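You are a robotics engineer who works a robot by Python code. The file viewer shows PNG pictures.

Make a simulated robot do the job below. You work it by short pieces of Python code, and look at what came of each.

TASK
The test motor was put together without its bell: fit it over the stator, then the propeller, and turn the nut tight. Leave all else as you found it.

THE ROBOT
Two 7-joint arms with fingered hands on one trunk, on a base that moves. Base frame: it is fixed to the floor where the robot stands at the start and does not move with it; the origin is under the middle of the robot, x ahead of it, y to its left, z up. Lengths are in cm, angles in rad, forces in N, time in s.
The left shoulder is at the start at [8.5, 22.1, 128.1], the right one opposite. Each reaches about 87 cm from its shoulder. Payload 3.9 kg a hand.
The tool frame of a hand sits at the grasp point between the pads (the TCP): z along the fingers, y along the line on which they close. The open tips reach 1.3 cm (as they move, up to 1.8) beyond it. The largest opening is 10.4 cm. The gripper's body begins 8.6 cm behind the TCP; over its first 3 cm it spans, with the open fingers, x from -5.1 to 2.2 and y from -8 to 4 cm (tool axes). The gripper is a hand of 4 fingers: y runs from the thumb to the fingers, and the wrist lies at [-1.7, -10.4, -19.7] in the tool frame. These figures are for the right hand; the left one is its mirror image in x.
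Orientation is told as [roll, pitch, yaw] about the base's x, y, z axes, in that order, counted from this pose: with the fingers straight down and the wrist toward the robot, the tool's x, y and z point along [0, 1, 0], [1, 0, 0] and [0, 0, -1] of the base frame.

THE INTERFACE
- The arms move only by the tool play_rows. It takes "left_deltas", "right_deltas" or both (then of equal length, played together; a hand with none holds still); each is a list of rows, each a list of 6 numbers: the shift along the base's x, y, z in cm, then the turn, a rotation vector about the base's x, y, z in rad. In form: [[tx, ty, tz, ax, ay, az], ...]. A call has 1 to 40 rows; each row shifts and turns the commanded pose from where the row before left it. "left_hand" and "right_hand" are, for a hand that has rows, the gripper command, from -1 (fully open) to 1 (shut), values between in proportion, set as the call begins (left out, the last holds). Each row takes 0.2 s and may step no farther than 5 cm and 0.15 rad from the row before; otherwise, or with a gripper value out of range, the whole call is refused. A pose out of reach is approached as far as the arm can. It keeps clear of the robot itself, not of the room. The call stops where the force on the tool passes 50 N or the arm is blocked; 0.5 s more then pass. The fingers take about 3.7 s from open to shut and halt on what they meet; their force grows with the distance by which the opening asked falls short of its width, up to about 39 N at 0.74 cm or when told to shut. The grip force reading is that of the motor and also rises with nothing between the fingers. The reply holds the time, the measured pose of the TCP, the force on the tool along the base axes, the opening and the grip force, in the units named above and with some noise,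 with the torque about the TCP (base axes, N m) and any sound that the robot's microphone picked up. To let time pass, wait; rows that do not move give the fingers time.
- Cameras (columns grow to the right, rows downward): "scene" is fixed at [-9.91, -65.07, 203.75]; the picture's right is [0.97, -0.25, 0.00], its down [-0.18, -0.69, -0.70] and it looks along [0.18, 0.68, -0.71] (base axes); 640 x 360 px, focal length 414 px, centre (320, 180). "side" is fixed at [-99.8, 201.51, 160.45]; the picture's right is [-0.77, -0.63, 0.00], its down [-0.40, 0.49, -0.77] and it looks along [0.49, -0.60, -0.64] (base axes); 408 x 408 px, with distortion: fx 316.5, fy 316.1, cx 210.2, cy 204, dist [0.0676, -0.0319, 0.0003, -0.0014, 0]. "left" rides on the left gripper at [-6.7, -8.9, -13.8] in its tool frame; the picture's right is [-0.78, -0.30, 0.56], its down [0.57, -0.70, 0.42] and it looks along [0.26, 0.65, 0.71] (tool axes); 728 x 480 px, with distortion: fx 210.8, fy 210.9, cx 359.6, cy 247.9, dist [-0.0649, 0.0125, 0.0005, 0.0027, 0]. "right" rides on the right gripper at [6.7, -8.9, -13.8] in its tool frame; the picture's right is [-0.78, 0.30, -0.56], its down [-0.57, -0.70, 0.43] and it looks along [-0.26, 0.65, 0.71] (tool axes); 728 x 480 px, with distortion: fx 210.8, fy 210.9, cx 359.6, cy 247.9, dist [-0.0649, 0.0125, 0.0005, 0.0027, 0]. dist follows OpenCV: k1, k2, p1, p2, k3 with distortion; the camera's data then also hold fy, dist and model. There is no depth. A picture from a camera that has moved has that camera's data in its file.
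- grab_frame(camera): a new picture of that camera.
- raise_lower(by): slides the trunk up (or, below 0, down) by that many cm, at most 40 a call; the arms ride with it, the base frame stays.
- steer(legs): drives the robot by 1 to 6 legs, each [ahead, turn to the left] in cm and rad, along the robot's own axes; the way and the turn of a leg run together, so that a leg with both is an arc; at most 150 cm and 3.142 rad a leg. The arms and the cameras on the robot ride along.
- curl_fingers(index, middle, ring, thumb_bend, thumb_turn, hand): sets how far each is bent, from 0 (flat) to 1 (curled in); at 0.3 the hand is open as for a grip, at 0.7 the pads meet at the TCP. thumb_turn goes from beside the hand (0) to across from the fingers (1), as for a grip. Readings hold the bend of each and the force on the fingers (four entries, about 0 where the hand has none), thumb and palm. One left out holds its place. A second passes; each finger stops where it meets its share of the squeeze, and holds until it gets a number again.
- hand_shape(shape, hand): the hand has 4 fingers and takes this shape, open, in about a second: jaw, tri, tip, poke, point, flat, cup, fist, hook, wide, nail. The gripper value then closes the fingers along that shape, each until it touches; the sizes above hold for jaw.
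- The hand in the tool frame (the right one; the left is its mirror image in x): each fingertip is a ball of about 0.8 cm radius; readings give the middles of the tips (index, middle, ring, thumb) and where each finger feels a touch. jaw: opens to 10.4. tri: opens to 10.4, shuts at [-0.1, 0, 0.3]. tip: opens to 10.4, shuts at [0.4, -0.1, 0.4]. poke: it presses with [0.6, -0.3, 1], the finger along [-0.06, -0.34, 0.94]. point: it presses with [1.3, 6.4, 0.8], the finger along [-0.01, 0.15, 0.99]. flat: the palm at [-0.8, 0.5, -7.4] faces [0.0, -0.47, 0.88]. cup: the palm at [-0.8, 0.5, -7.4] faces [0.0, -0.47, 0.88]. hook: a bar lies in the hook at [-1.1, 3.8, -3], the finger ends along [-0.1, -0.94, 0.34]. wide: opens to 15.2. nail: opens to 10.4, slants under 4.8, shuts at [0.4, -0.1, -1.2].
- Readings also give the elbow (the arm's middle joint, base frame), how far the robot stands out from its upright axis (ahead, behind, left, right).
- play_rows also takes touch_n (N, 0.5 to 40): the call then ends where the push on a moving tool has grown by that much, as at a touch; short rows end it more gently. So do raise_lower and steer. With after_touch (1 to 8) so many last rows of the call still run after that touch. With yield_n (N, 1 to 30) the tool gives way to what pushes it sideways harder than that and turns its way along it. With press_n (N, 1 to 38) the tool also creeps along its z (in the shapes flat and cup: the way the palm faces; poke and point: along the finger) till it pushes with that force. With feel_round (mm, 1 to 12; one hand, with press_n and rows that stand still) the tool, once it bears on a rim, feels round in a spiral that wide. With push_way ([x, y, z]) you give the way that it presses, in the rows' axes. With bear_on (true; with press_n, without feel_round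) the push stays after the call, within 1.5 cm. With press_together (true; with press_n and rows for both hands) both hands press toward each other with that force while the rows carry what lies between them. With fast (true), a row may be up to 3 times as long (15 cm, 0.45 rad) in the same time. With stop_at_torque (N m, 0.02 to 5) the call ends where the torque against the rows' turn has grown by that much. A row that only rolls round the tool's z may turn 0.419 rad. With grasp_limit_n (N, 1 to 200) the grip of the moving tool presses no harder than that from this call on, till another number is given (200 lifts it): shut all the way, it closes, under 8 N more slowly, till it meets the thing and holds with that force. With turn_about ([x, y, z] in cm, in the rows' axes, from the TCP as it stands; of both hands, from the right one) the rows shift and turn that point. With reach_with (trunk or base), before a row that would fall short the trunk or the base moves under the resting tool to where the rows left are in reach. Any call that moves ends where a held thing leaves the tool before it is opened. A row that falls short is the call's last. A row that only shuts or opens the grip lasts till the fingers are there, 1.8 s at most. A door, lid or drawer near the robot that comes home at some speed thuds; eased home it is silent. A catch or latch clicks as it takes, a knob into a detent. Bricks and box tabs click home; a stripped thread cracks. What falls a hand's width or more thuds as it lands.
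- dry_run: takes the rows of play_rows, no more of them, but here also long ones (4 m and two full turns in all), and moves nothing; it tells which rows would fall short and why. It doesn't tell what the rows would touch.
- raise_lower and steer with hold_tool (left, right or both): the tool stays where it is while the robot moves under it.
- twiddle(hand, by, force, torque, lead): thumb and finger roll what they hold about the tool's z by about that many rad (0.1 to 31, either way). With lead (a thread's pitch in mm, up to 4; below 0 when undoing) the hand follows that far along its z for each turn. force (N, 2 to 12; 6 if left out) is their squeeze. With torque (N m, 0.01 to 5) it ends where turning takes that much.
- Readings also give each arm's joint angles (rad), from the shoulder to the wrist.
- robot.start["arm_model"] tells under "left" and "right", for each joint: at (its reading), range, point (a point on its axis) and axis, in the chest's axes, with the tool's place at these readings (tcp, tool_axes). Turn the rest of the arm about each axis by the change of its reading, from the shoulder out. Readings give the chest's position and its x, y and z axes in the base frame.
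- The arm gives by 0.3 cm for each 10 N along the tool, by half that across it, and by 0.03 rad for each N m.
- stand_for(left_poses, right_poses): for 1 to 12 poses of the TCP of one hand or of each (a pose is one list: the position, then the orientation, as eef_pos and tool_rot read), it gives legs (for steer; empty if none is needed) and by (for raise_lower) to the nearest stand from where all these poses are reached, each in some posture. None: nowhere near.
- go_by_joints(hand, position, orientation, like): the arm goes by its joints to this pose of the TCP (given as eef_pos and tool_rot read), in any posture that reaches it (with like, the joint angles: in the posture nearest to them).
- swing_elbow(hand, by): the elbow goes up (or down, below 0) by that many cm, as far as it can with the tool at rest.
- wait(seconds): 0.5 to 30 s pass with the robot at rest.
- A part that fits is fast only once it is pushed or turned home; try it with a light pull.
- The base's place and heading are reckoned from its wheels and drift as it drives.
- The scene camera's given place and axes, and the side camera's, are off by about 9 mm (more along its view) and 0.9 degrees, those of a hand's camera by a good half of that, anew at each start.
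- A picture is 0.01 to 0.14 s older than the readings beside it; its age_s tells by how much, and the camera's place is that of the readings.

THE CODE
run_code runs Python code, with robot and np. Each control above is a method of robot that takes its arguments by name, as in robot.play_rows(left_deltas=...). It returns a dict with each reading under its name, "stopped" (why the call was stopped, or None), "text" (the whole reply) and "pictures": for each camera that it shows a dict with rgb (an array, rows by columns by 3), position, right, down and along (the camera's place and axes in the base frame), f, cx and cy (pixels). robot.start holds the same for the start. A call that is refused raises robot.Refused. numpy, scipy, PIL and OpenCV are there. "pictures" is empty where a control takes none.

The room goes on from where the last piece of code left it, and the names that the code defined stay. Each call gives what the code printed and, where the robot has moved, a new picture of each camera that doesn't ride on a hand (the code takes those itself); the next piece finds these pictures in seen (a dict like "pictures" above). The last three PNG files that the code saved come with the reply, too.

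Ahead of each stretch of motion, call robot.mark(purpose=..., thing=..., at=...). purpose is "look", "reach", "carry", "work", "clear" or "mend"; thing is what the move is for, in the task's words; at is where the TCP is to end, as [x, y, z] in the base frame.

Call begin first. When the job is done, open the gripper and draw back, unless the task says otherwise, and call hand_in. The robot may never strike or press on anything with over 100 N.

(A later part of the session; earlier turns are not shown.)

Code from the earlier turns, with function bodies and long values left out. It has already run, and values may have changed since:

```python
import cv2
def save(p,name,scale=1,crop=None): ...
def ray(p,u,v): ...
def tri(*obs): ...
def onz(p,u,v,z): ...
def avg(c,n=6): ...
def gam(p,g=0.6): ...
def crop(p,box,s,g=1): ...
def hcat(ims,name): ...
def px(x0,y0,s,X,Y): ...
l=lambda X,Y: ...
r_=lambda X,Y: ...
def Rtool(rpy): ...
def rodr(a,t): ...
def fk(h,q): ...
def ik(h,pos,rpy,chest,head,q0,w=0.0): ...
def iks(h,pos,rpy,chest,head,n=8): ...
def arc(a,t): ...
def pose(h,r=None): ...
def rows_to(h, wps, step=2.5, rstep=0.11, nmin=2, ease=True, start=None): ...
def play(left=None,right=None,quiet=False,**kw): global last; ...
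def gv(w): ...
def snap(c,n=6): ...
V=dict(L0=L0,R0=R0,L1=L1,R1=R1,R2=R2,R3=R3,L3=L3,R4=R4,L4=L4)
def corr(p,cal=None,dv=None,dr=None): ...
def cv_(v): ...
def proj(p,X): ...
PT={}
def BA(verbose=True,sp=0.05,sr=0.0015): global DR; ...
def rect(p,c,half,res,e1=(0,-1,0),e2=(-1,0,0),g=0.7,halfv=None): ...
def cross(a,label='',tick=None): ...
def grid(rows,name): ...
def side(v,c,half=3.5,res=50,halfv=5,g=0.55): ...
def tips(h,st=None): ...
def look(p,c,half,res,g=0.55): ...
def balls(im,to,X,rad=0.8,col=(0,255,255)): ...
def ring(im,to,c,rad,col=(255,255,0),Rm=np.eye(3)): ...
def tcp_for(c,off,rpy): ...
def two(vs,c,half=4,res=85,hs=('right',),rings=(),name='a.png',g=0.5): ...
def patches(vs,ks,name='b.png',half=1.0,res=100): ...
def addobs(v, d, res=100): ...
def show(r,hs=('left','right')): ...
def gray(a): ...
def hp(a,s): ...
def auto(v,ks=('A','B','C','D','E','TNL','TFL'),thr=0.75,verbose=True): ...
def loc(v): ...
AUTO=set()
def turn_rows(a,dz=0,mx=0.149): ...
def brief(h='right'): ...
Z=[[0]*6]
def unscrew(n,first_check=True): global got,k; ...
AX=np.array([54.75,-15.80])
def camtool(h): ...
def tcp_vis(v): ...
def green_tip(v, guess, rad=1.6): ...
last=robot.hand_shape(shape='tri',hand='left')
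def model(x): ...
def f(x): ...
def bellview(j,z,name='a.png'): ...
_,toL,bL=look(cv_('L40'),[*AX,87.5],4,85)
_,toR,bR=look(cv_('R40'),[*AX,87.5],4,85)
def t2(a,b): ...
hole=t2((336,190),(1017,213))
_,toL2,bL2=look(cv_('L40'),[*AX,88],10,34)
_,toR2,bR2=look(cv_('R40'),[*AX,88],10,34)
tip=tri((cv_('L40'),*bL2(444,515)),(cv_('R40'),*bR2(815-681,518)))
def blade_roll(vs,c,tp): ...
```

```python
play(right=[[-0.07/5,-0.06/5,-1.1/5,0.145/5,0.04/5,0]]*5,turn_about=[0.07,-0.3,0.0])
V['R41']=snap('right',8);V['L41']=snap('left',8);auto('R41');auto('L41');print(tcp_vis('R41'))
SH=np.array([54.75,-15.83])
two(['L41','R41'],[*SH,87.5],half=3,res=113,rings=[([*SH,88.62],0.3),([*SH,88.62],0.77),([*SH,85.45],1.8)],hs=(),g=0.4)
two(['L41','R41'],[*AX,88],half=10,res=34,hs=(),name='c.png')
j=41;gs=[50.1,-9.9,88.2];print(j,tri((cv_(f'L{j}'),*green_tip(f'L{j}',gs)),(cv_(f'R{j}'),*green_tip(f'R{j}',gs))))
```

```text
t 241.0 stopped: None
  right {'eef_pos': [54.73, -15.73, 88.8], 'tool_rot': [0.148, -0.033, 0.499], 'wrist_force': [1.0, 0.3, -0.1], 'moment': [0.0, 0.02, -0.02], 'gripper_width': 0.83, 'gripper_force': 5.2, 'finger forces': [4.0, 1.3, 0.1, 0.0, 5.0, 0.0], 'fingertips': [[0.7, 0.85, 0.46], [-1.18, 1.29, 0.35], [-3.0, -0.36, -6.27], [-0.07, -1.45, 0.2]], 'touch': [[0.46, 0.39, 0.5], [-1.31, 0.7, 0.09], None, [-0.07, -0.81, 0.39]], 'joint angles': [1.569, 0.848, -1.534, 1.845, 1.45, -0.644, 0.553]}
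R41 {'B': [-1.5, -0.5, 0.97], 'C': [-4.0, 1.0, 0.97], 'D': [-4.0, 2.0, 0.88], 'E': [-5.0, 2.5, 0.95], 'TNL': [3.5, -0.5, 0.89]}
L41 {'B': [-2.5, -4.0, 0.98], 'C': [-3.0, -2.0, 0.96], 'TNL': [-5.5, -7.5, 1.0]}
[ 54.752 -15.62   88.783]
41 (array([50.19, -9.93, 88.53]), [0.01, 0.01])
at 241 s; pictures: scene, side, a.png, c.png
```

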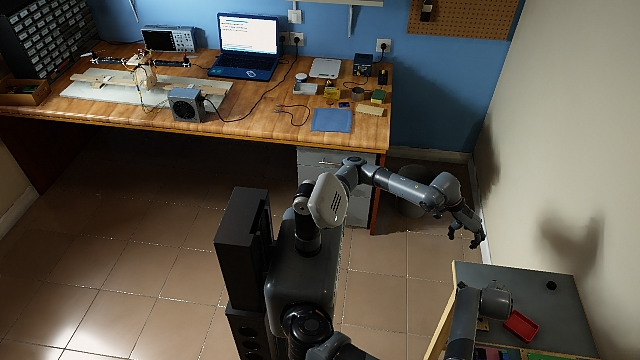

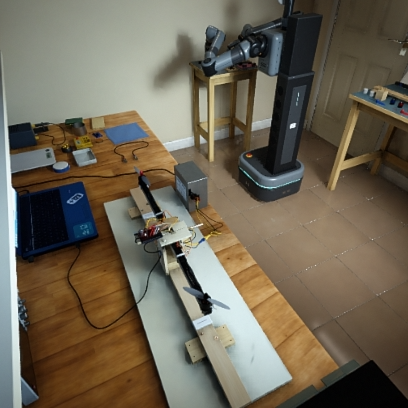

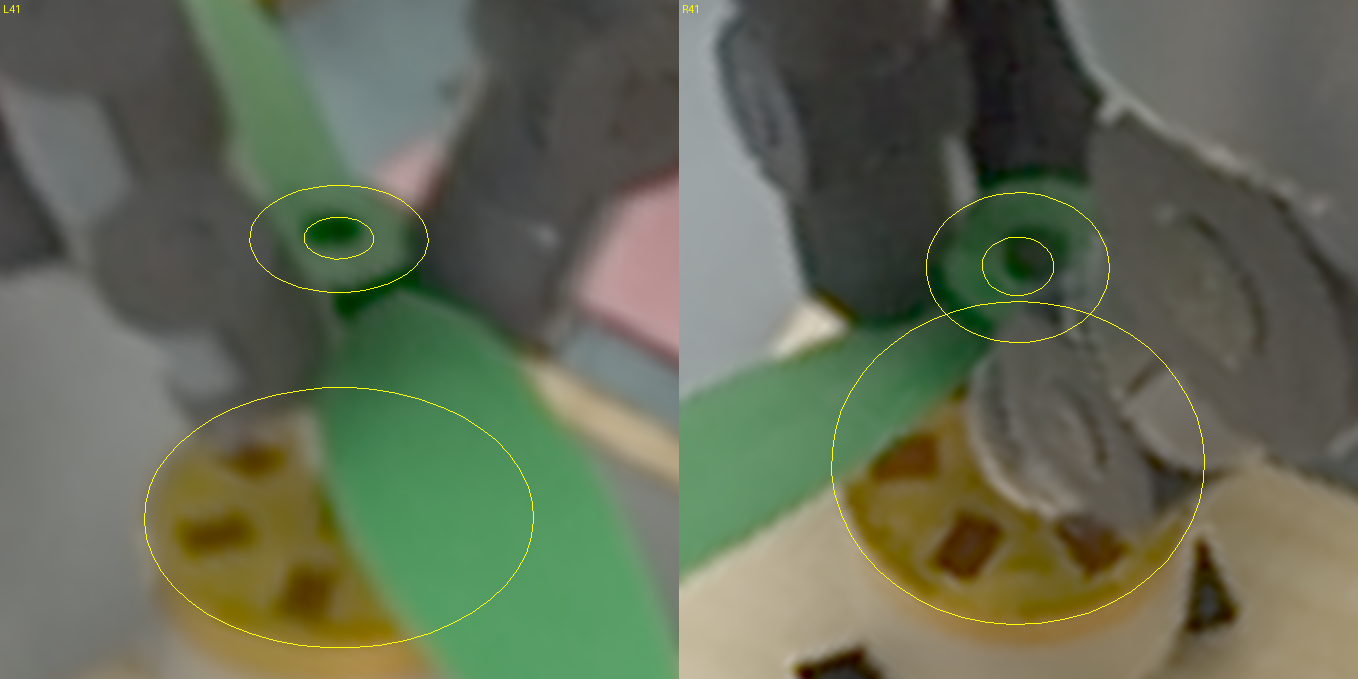

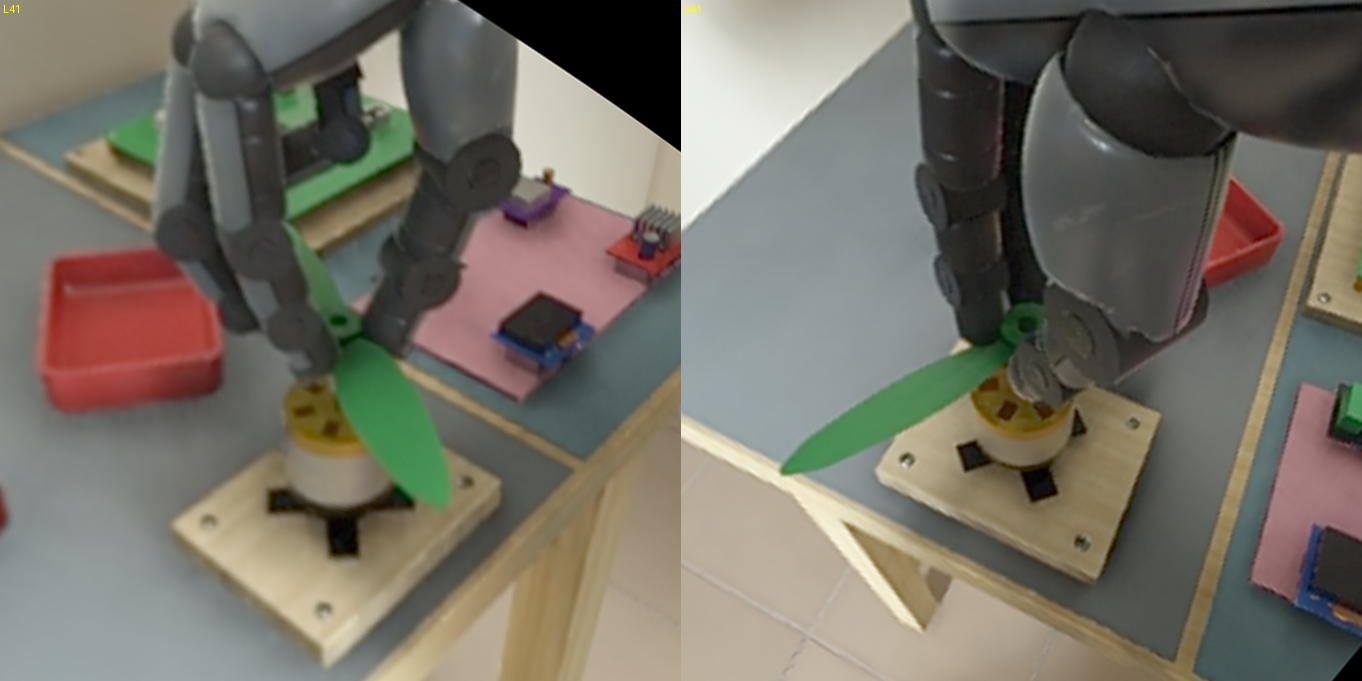

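```python
_,toL,bL=look(cv_('L41'),[*SH,87.5],3,113);_,toR,bR=look(cv_('R41'),[*SH,87.5],3,113)
h=tri((cv_('L41'),*bL(335,231)),(cv_('R41'),*bR(1033-679,256)));print(h)
d=(SH-h[0][:2])*0.85
robot.mark(purpose='work',thing='propeller',at=[54.72,-15.55,86.9])
play(right=[[d[0]/2,d[1]/2,-0.1,-0.01,-0.008,0]]*2+[[0,0,-0.13,0,0,0]]*6,touch_n=2.5)
V['R42']=snap('right',6);V['L42']=snap('left',6);auto('R42');auto('L42');print(tcp_vis('R42'))
z=h[0][2]+tcp_vis('R42')[2]-88.78
two(['L42','R42'],[*SH,87],half=3,res=113,rings=[([*SH,z],0.3),([*SH,z],0.77),([*SH,85.45],1.8)],hs=(),g=0.4)
j=42;gs=[50.1,-9.9,z-0.4];print(j,z,tri((cv_(f'L{j}'),*green_tip(f'L{j}',gs)),(cv_(f'R{j}'),*green_tip(f'R{j}',gs))))
```

```text
(array([ 54.84, -15.95,  88.61]), [0.02, 0.02])
t 242.9 stopped: None
  right {'eef_pos': [54.75, -15.47, 87.84], 'tool_rot': [0.124, -0.033, 0.495], 'wrist_force': [-0.1, 0.1, -1.0], 'moment': [0.01, 0.0, 0.0], 'gripper_width': 0.82, 'gripper_force': 5.8, 'finger forces': [4.1, 1.3, 0.0, 0.0, 5.0, 0.0], 'fingertips': [[0.7, 0.85, 0.46], [-1.11, 1.15, 0.3], [-3.0, -0.36, -6.27], [-0.07, -1.45, 0.2]], 'touch': [[0.51, 0.42, 0.45], [-1.3, 0.68, 0.04], None, [-0.09, -0.82, 0.34]], 'joint angles': [1.559, 0.838, -1.555, 1.855, 1.379, -0.635, 0.599]}
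R42 {'B': [3.0, 3.0, 0.79], 'C': [0.5, 2.0, 0.98], 'D': [2.0, 1.0, 0.84], 'E': [0.0, 1.0, 0.97], 'TNL': [5.5, 0.5, 0.88]}
L42 {'B': [-2.5, -3.0, 0.98], 'C': [-2.5, -2.5, 0.97], 'TNL': [-5.5, -6.5, 1.0]}
[ 54.672 -15.499  87.772]
42 87.60226340541655 (array([50.18, -9.68, 87.39]), [0.01, 0.01])
at 243 s; pictures: scene, side, a.png
```

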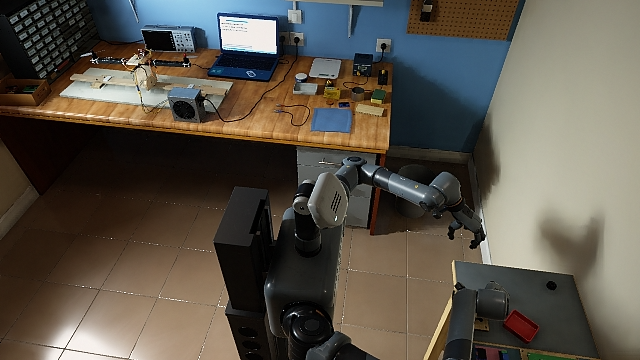

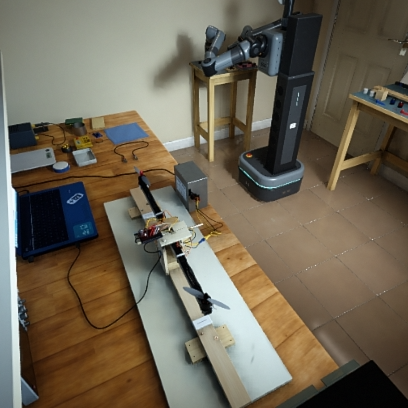

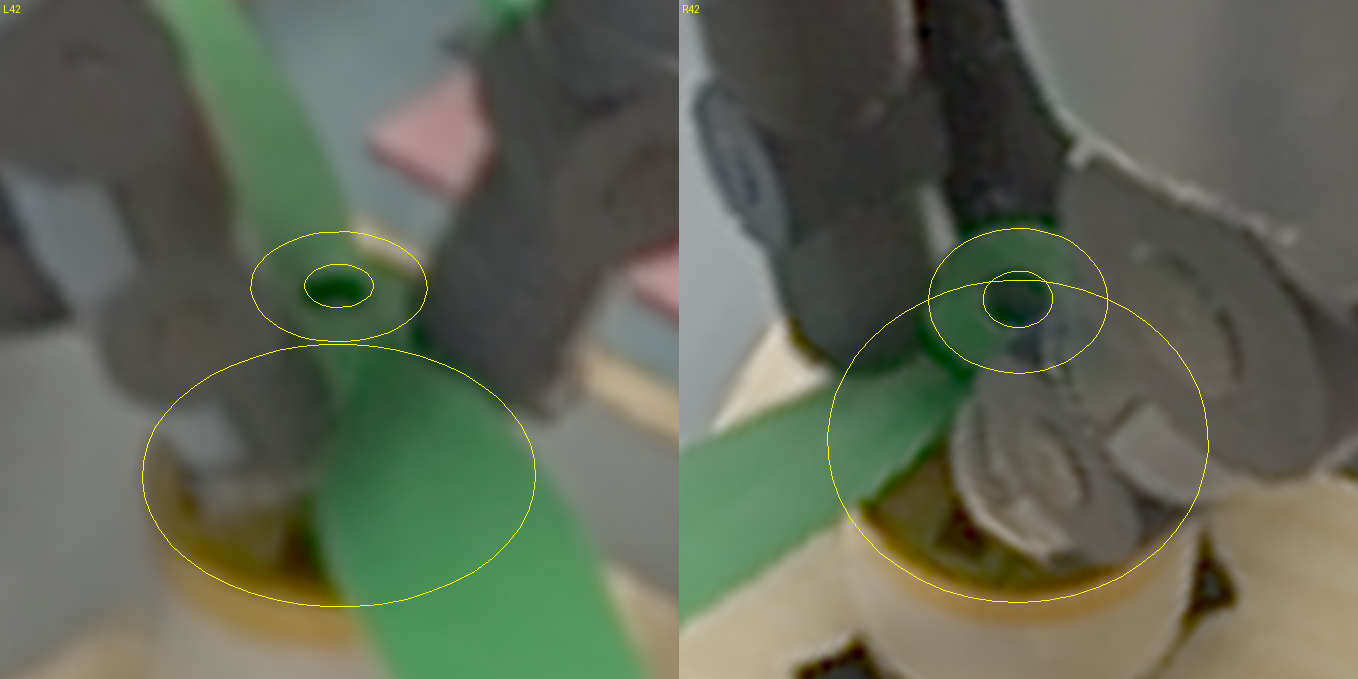

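```python
play(right=[[0,-0.025,-0.15,0,0,0]]*2+[[0,0,-0.13,0,0,0]]*9,touch_n=3)
V['R43']=snap('right',6);V['L43']=snap('left',6);auto('R43');auto('L43');print(tcp_vis('R43'))
z=h[0][2]+tcp_vis('R43')[2]-88.78
two(['L43','R43'],[*SH,86.5],half=3,res=113,rings=[([*SH,z],0.77),([*SH,85.45],1.8)],hs=(),g=0.4)
j=43;gs=[50.1,-9.9,z-0.4];print(j,z,tri((cv_(f'L{j}'),*green_tip(f'L{j}',gs)),(cv_(f'R{j}'),*green_tip(f'R{j}',gs))))
```

```text
t 245.4 stopped: stopped in row 10 (right hand): the force on the tool changed by as much as was asked; the commanded pose now lies on the row's line, as far along as the tool got
  right {'eef_pos': [54.74, -15.44, 86.84], 'tool_rot': [0.121, -0.037, 0.497], 'wrist_force': [-0.5, -0.1, 0.9], 'moment': [-0.07, 0.04, 0.0], 'gripper_width': 0.81, 'gripper_force': 8.4, 'finger forces': [4.4, 3.0, 0.1, 0.0, 6.8, 0.1], 'fingertips': [[0.7, 0.85, 0.46], [-1.11, 1.15, 0.3], [-3.01, -0.47, -6.43], [-0.07, -1.45, 0.2]], 'touch': [[0.47, 0.27, 0.51], [-1.33, 0.69, 0.44], None, [-0.06, -0.81, 0.13]], 'joint angles': [1.543, 0.831, -1.56, 1.85, 1.349, -0.625, 0.609]}
   {'stopped in row 10 (right hand)': "the force on the tool changed by as much as was asked; the commanded pose now lies on the row's line, as far along as the tool got"}
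R43 {'C': [4.5, -4.0, 0.97], 'D': [6.0, -3.0, 0.77], 'E': [3.0, -4.0, 0.96], 'TNL': [13.5, -6.0, 0.88]}
L43 {'B': [-2.0, -4.0, 0.98], 'C': [-2.5, -2.5, 0.98], 'TNL': [-5.5, -7.5, 1.0]}
[ 54.705 -15.476  86.885]
43 86.7146509409333 (array([50.2 , -9.73, 86.09]), [0.03, 0.03])
at 245 s; pictures: scene, side, a.png
```

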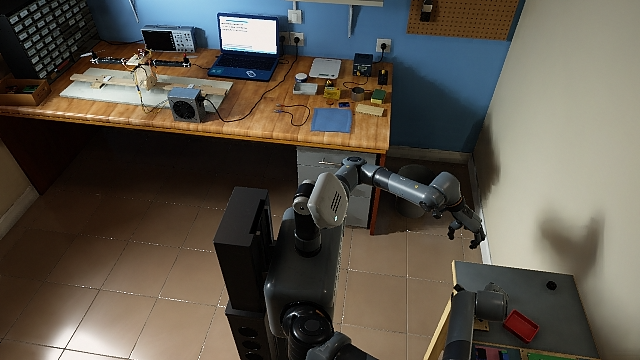

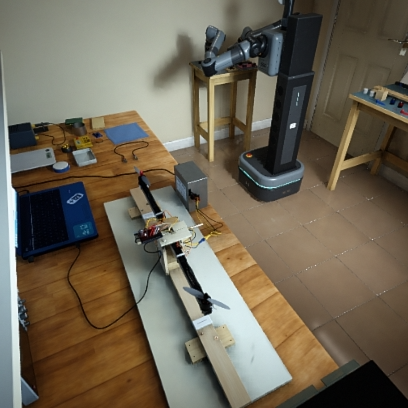

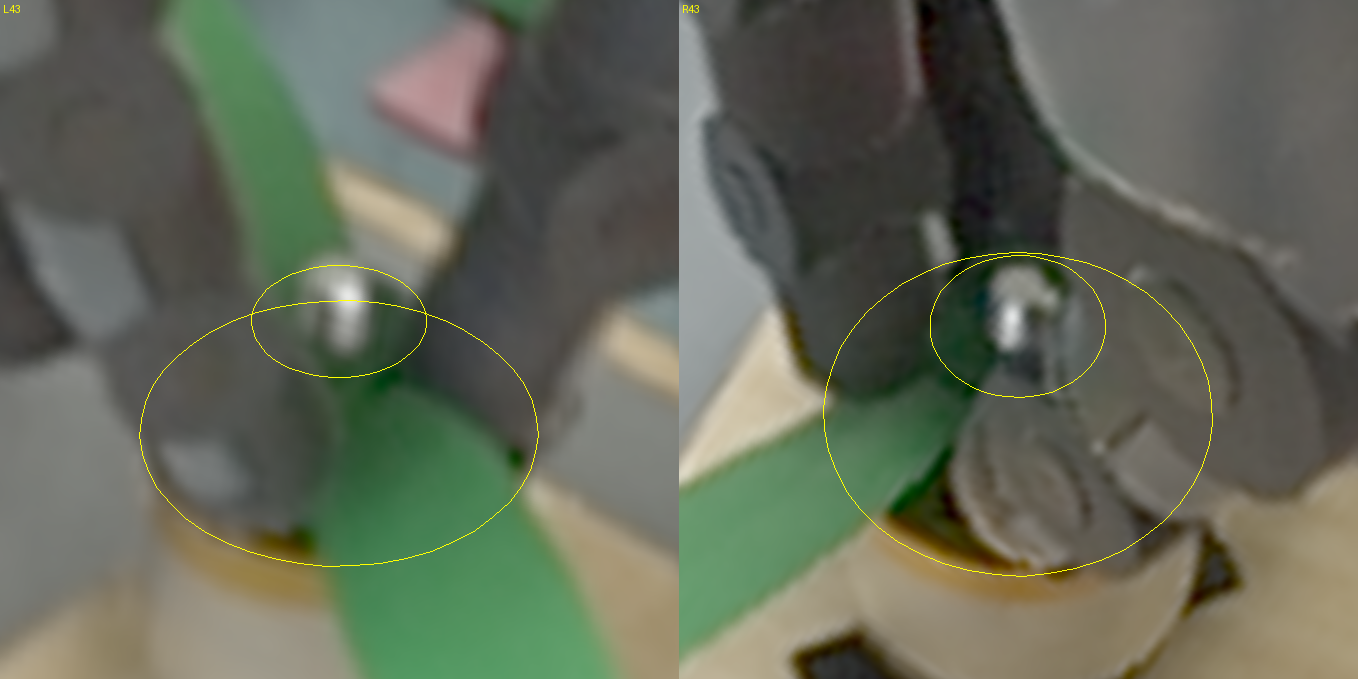

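```python
def redc(v,g):
    im,to,bk=look(cv_(v),g,2.2,40,1.0);a=np.array(im).astype(float)
    m=((a[...,0]-a[...,1])/(a.sum(2)+10)>0.12).astype(np.uint8)
    m=cv2.morphologyEx(m,cv2.MORPH_CLOSE,np.ones((15,15)));n,lab,st,ce=cv2.connectedComponentsWithStats(m);i=lab[88,88]
    return (cv_(v),*bk(*ce[i]))
g=[66.5,-11.9,81.2]
N=tri(*[redc(v,g) for v in['R27','R33','L33','R32','L27','L32']]);print(N)
NP=N[0][:2]
robot.mark(purpose='clear',thing='propeller',at=[54.75,-15.5,89.5])
play(right=Z+[[0,0,0.3,0,0,0],[0,0,0.6,0,0,0],[0,0,0.9,-0.02,0,0],[0,0,0.9,-0.03,-0.01,0]],right_hand=gv(3.0),quiet=True);brief()
V['R44']=snap('right',6);V['L44']=snap('left',6);auto('R44');auto('L44')
two(['L44','R44'],[*SH,86],half=3,res=113,rings=[([*SH,86.35],0.77),([*SH,85.45],0.77)],hs=(),g=0.45)
j=44;gs=[50.1,-9.9,85.9];print(j,tri((cv_(f'L{j}'),*green_tip(f'L{j}',gs)),(cv_(f'R{j}'),*green_tip(f'R{j}',gs))))
two(['L44','R44'],[*AX,86],half=10,res=34,hs=(),name='c.png')
```

```text
(array([ 66.47, -11.96,  80.87]), [0.05, 0.01, 0.07, 0.05, 0.02, 0.03])
247.9 None {'eef_pos': [54.68, -15.51, 89.64], 'tool_rot': [0.069, -0.025, 0.497], 'mean force': None, 'moment': [0.03, 0.02, -0.02], 'gripper_width': 3.16, 'finger forces': [0.0, 0.1, 0.0, 0.0, 0.1, 0.0]} {}
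R44 {'C': [1.0, -1.0, 0.97], 'E': [1.0, 0.5, 0.96], 'TNL': [4.0, -4.0, 0.96]}
L44 {'B': [-2.5, -3.0, 0.98], 'C': [-3.5, -2.5, 0.98], 'E': [0.5, -10.0, 0.78], 'TNL': [-4.5, -7.0, 0.99]}
44 (array([50.19, -9.72, 85.95]), [0.04, 0.04])
at 248 s; pictures: scene, side, a.png, c.png
```

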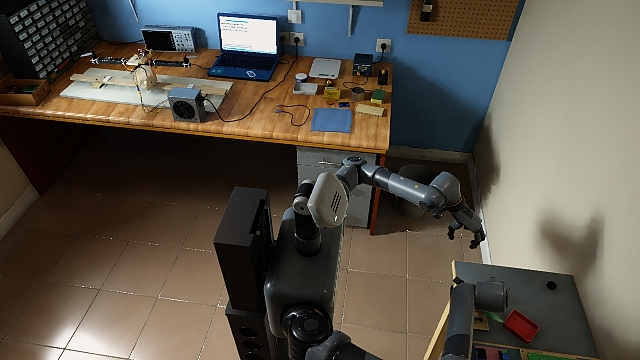

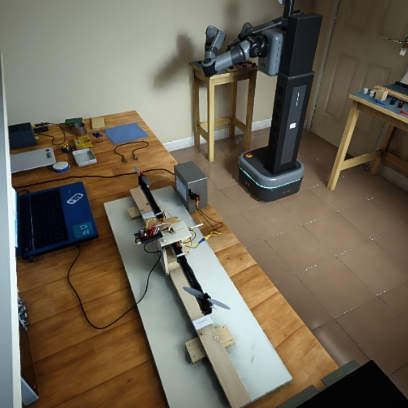

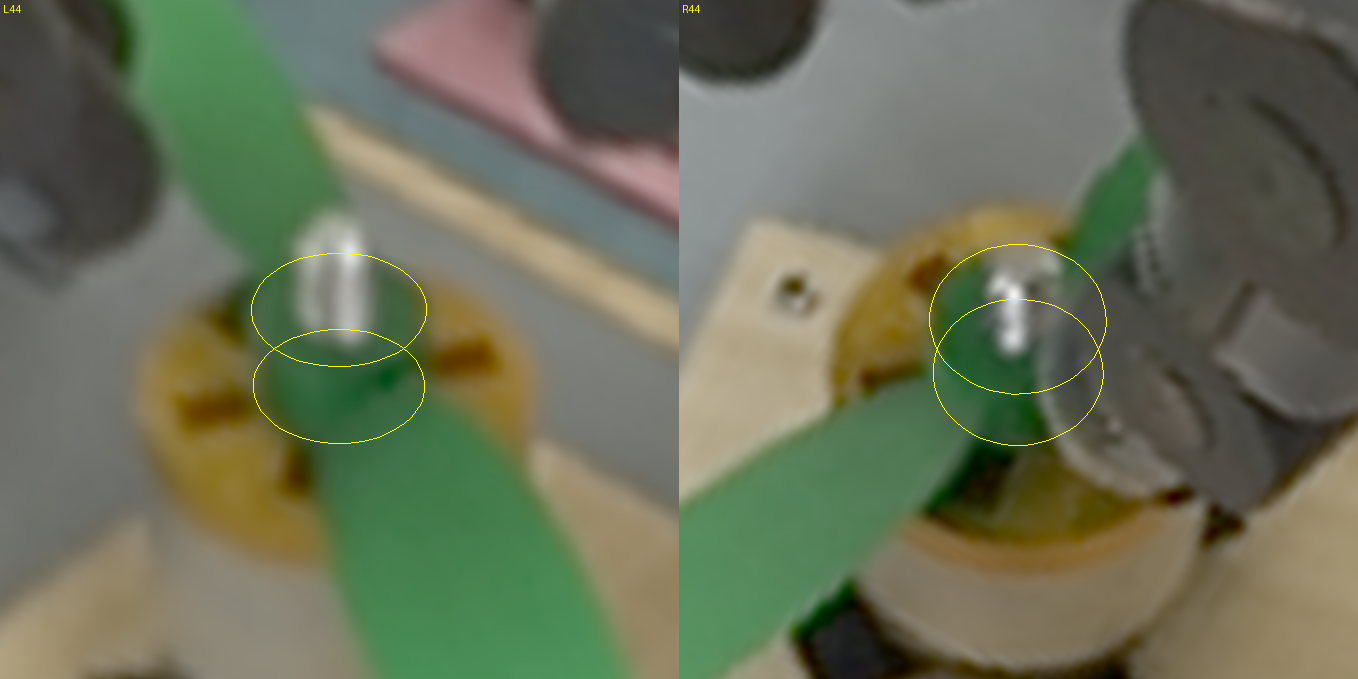

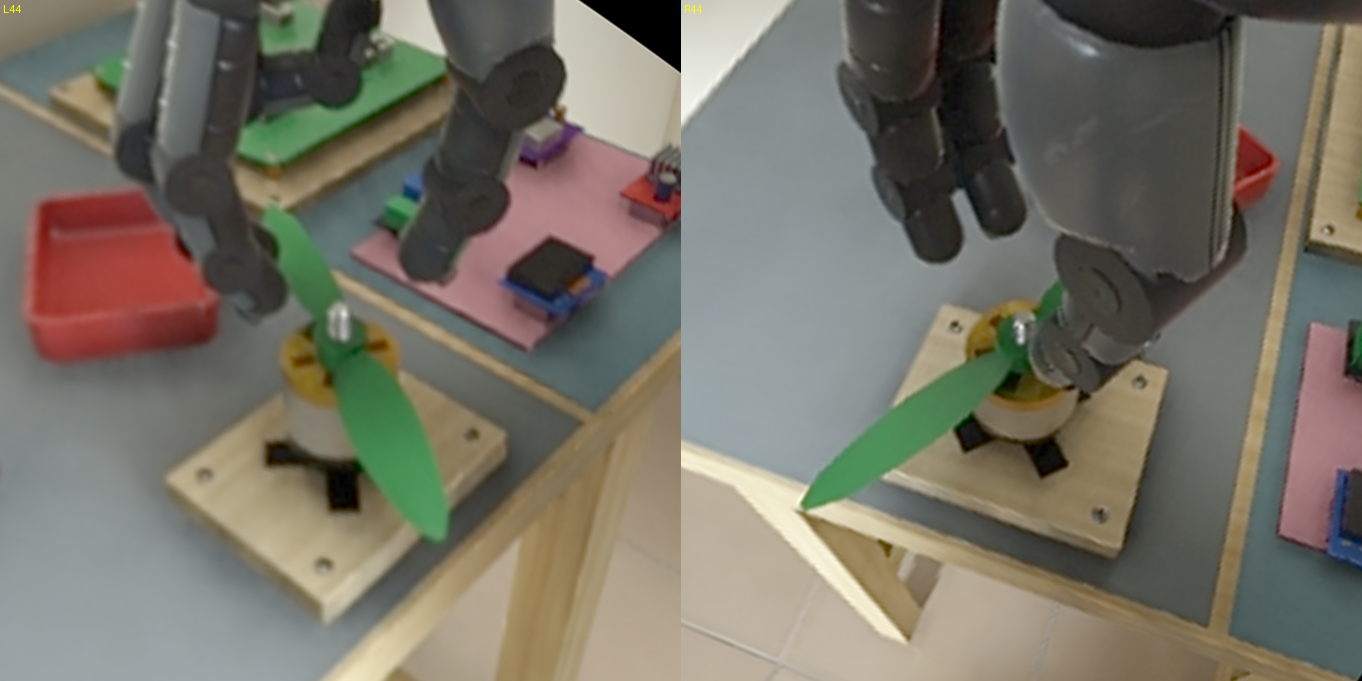

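```python
robot.mark(purpose='reach',thing='nut',at=[66.5,-11.93,81.4])
rows=rows_to('right',[([58,-14.5,90],[0.03,-0.01,0.5]),([64.5,-12.5,88],[0,0,0.5]),([66.5,-11.93,85],[0,0,0.5]),([66.5,-11.93,82.2],[0,0,0.5])],step=1.7)
play(right=rows)
V['R45']=snap('right',6);V['L45']=snap('left',6);auto('R45');auto('L45');print(tcp_vis('R45'))
two(['L45','R45','L26','R26'],[66.5,-12,81],rings=[([*NP,79.95],0.9)],hs=('right',))
```

```text
t 251.0 stopped: None
  right {'eef_pos': [66.67, -11.87, 82.16], 'tool_rot': [0.003, 0.001, 0.503], 'wrist_force': [-0.2, -0.6, -0.8], 'moment': [-0.01, 0.01, 0.0], 'gripper_width': 3.16, 'gripper_force': 0.2, 'finger forces': [0.0, 0.0, 0.1, 0.0, 0.0, 0.0], 'fingertips': [[0.86, 2.29, 0.36], [-1.14, 2.26, 0.34], [-2.96, -0.7, -5.38], [-0.01, -2.37, 0.31]], 'joint angles': [1.541, 0.319, -1.55, 1.15, 1.477, -0.679, 0.312]}
R45 {'A': [5.0, 0.0, 0.86], 'B': [5.5, -1.5, 0.88], 'TNL': [9.0, -6.0, 0.78]}
L45 {'B': [-3.5, -4.0, 0.95], 'C': [-1.0, -3.0, 0.94], 'E': [-1.0, -5.0, 0.76], 'TNL': [-4.5, -6.5, 0.99]}
[ 66.478 -11.828  82.217]
at 251 s; pictures: scene, side, a.png
```

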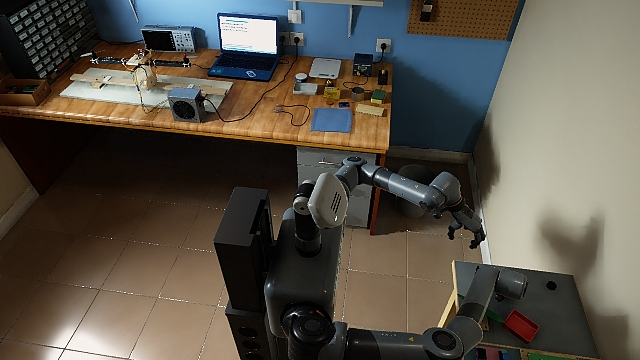

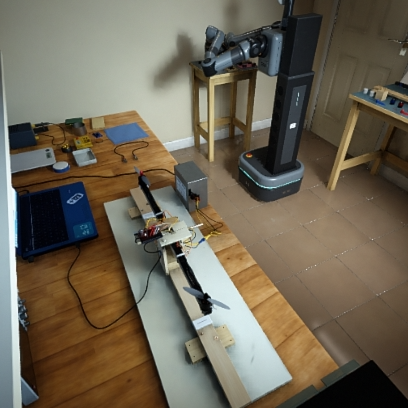

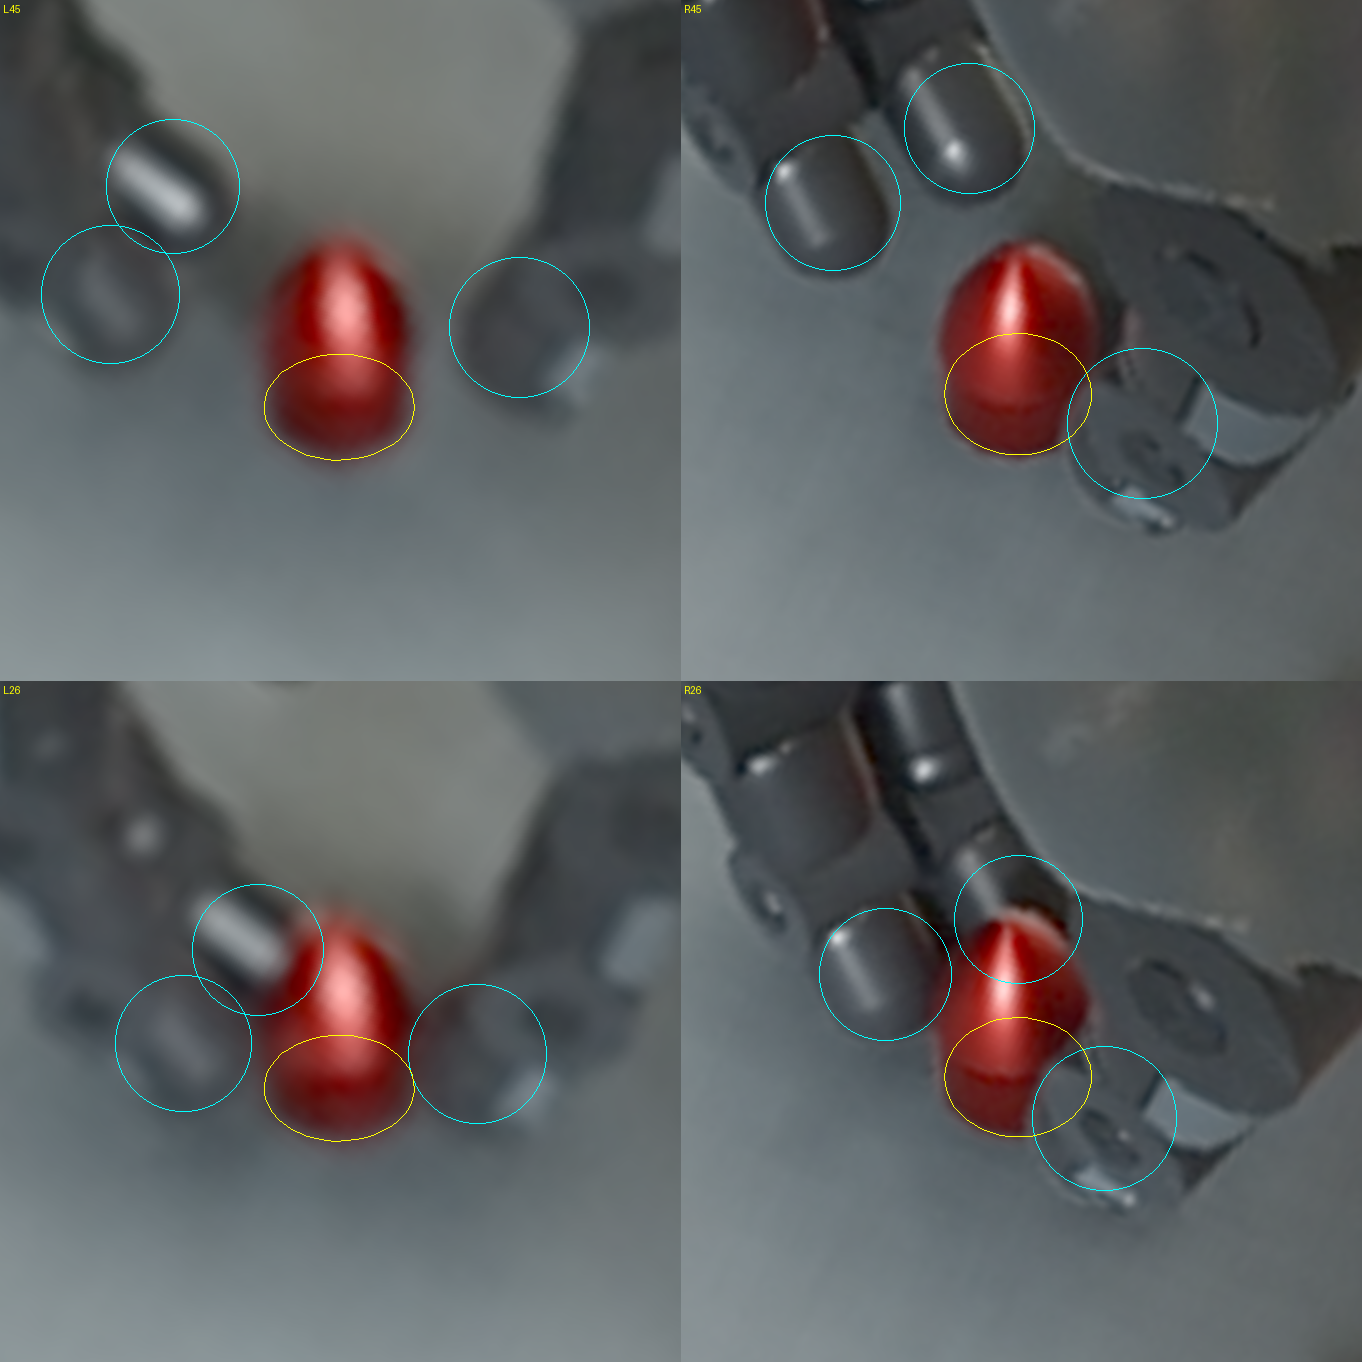

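```python
play(right=[[-0.015,-0.045,-0.3,0,0,0]]*2+[[0,0,-0.11,0,0,0]]*2,touch_n=3,quiet=True);brief()
play(right=Z*4,right_hand=1,grasp_limit_n=12)
V['R46']=snap('right',4);V['L46']=snap('left',4);auto('R46');auto('L46');print(tcp_vis('R46'))
if last['right_finger forces'][4]>4:
    robot.mark(purpose='carry',thing='nut',at=[54.78,-15.82,88])
    play(right=[[0,0,0.2,0,0,0],[0,0,0.5,0,0,0],[0,0,0.8,0,0,0]])
V['R47']=snap('right',6);V['L47']=snap('left',6);auto('R47');auto('L47');c=tcp_vis('R47');print(c)
ims=[]
for v in['L24','R24','L47','R47']:
    c=tcp_vis('R'+v[1:]);im,to,bk=look(cv_(v),c,3,113,0.5);ring(im,to,c-[0,0,1.3],0.9);ring(im,to,c+[0,0,1.6],0.1);ims.append(im)
grid([ims[:2],ims[2:]],'a.png')
```

```text
252.2 None {'eef_pos': [66.6, -12.05, 81.36], 'tool_rot': [0.005, 0.0, 0.502], 'mean force': None, 'moment': [0.02, 0.0, -0.04], 'gripper_width': 3.16, 'finger forces': [0.0, 0.0, 0.0, 0.0, 0.1, 0.1]} {}
t 254.3 stopped: None
  right {'eef_pos': [66.6, -12.02, 81.37], 'tool_rot': [0.005, 0.0, 0.502], 'wrist_force': [0.4, 0.0, -0.5], 'mean force': [-0.02, 0.15, 0.04], 'moment': [-0.01, -0.01, -0.02], 'gripper_width': 1.28, 'gripper_force': 12.1, 'finger forces': [5.3, 4.3, 0.0, 0.1, 9.4, 0.0], 'fingertips': [[0.77, 1.35, 0.32], [-1.04, 1.0, 0.32], [-2.97, -0.7, -6.13], [-0.06, -1.5, 0.27]], 'touch': [[0.49, 0.94, 0.26], [-0.71, 0.66, 0.33], None, [-0.06, -0.89, 0.05]], 'joint angles': [1.527, 0.312, -1.555, 1.141, 1.468, -0.668, 0.311]}
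R46 {'A': [2.0, 1.0, 0.85], 'B': [2.5, -2.0, 0.85], 'TNL': [8.0, -8.0, 0.78]}
L46 {'B': [-2.5, -4.0, 0.95], 'C': [-2.5, -3.0, 0.94], 'TNL': [-5.5, -7.5, 0.99]}
[ 66.493 -11.889  81.418]
t 255.4 stopped: None
  right {'eef_pos': [66.55, -11.97, 82.76], 'tool_rot': [0.005, 0.0, 0.502], 'wrist_force': [0.4, -1.0, -1.0], 'moment': [0.0, 0.0, -0.01], 'gripper_width': 1.29, 'gripper_force': 12.6, 'finger forces': [5.2, 4.6, 0.0, 0.0, 9.6, 0.0], 'fingertips': [[0.77, 1.35, 0.32], [-1.04, 1.0, 0.32], [-3.04, -0.52, -6.41], [-0.06, -1.5, 0.27]], 'touch': [[0.51, 0.78, 0.2], [-0.69, 0.59, 0.27], None, [-0.08, -0.81, 0.13]], 'joint angles': [1.562, 0.332, -1.562, 1.162, 1.496, -0.677, 0.318]}
R47 {'A': [-1.0, -3.0, 0.87], 'B': [1.0, -6.5, 0.89]}
L47 {'B': [-3.5, -4.0, 0.94], 'C': [-2.0, -3.0, 0.95], 'TNL': [-5.5, -6.5, 1.0]}
[ 66.496 -11.888  82.903]
at 255 s; pictures: scene, side, a.png
```

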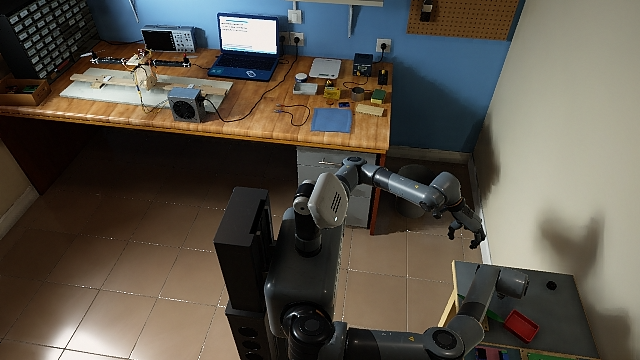

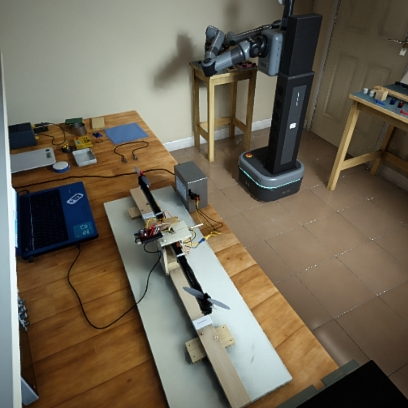

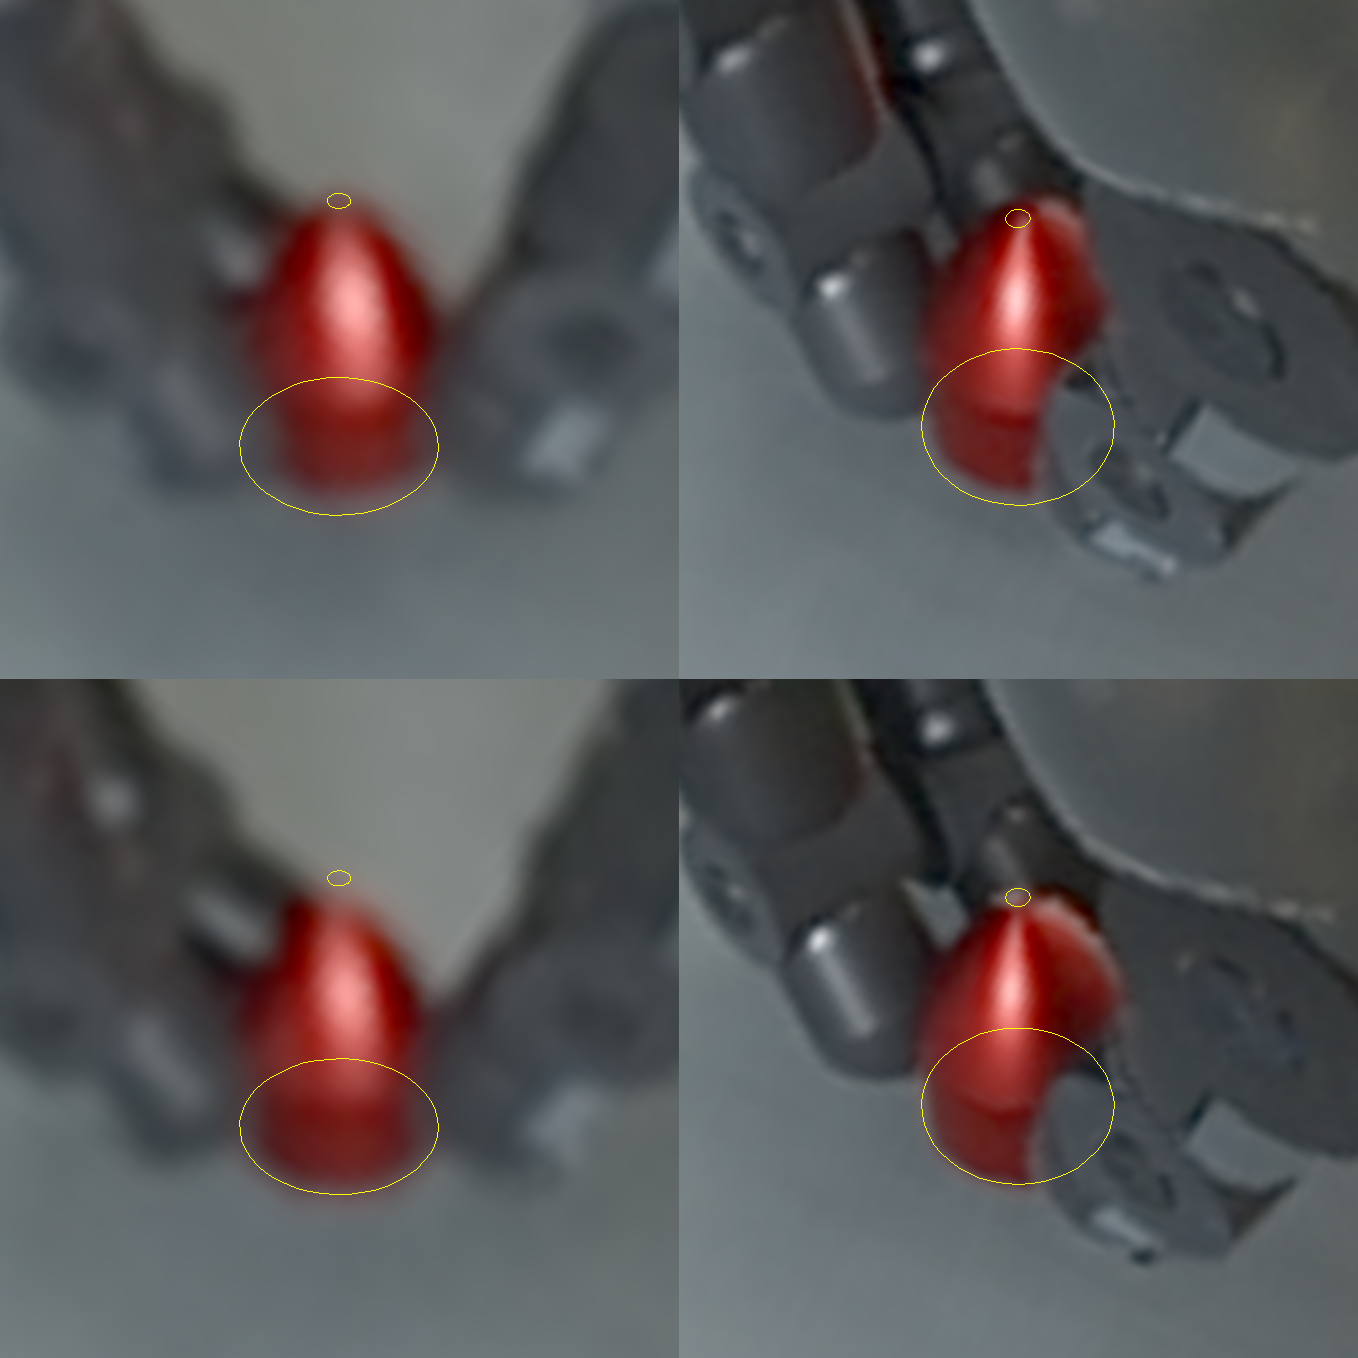

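```python
rows=rows_to('right',[([66.3,-12,85.5],[0,0,0.55]),([63.5,-13,89.5],[0,0,0.85]),([57.5,-15,90.8],[0,0,1.5]),([54.82,-15.82,90],[0,0,1.84]),([54.82,-15.82,89.3],[0,0,1.86])],step=1.8,rstep=0.11)
print(len(rows),robot.dry_run(right_deltas=rows)['text'])
play(right=rows)
V['R48']=snap('right',6);V['L48']=snap('left',6);AUTO.discard('R23');auto('R48');auto('L48');auto('R22');auto('L22');print(tcp_vis('R48'),tcp_vis('R22'),tcp_vis('R12'),tcp_vis('R10'))
c=tcp_vis('R48')
two(['L48','R48'],[*SH,88],half=3.5,res=97,rings=[([*SH,c[2]-1.42],0.9),([*SH,c[2]+1.55],0.1),([*SH,85.45],1.8)],hs=(),g=0.45)
two(['L12','R12'],[*SH,86.5],half=3.5,res=97,rings=[([*SH,86.3],0.9),([*SH,89.25],0.1)],hs=(),g=0.45,name='b.png')
```

```text
18 every row is in reach
right fingertips at the last pose, as now bent (base frame): [[53.7, -14.8, 89.1], [55.6, -14.5, 89.1], [57.8, -15.4, 95.8], [55.3, -17.3, 89.2]]
t 259.4 stopped: None
  right {'eef_pos': [54.79, -15.87, 89.36], 'tool_rot': [-0.004, 0.0, 1.857], 'wrist_force': [-0.3, 0.2, 0.1], 'moment': [0.01, 0.02, -0.01], 'gripper_width': 1.29, 'gripper_force': 12.0, 'finger forces': [5.3, 4.6, 0.0, 0.1, 9.6, 0.0], 'fingertips': [[0.77, 1.35, 0.32], [-1.04, 1.0, 0.32], [-3.04, -0.52, -6.41], [-0.06, -1.5, 0.27]], 'touch': [[0.54, 0.8, 0.18], [-0.67, 0.59, 0.32], None, [-0.02, -0.97, 0.14]], 'joint angles': [1.475, 0.417, -1.119, 1.1, 2.075, -1.499, -1.309]}
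R48 {'C': [4.0, -9.0, 0.96], 'D': [4.5, -9.0, 0.98]}
L48 {'B': [-2.5, -3.0, 0.95], 'C': [-1.5, -3.5, 0.94], 'TNL': [-5.0, -7.0, 0.99]}
R22 {'C': [-0.5, -3.0, 0.98], 'D': [-1.0, -3.0, 0.98]}
L22 {'B': [-2.5, 6.0, 0.97], 'C': [1.5, 3.5, 0.94], 'TNL': [-1.5, 2.5, 0.99]}
[ 54.782 -15.751  89.405] [ 54.706 -15.804  88.482] [ 54.702 -15.754  87.62 ] [ 54.727 -15.712  87.442]
at 259 s; pictures: scene, side, a.png, b.png
```

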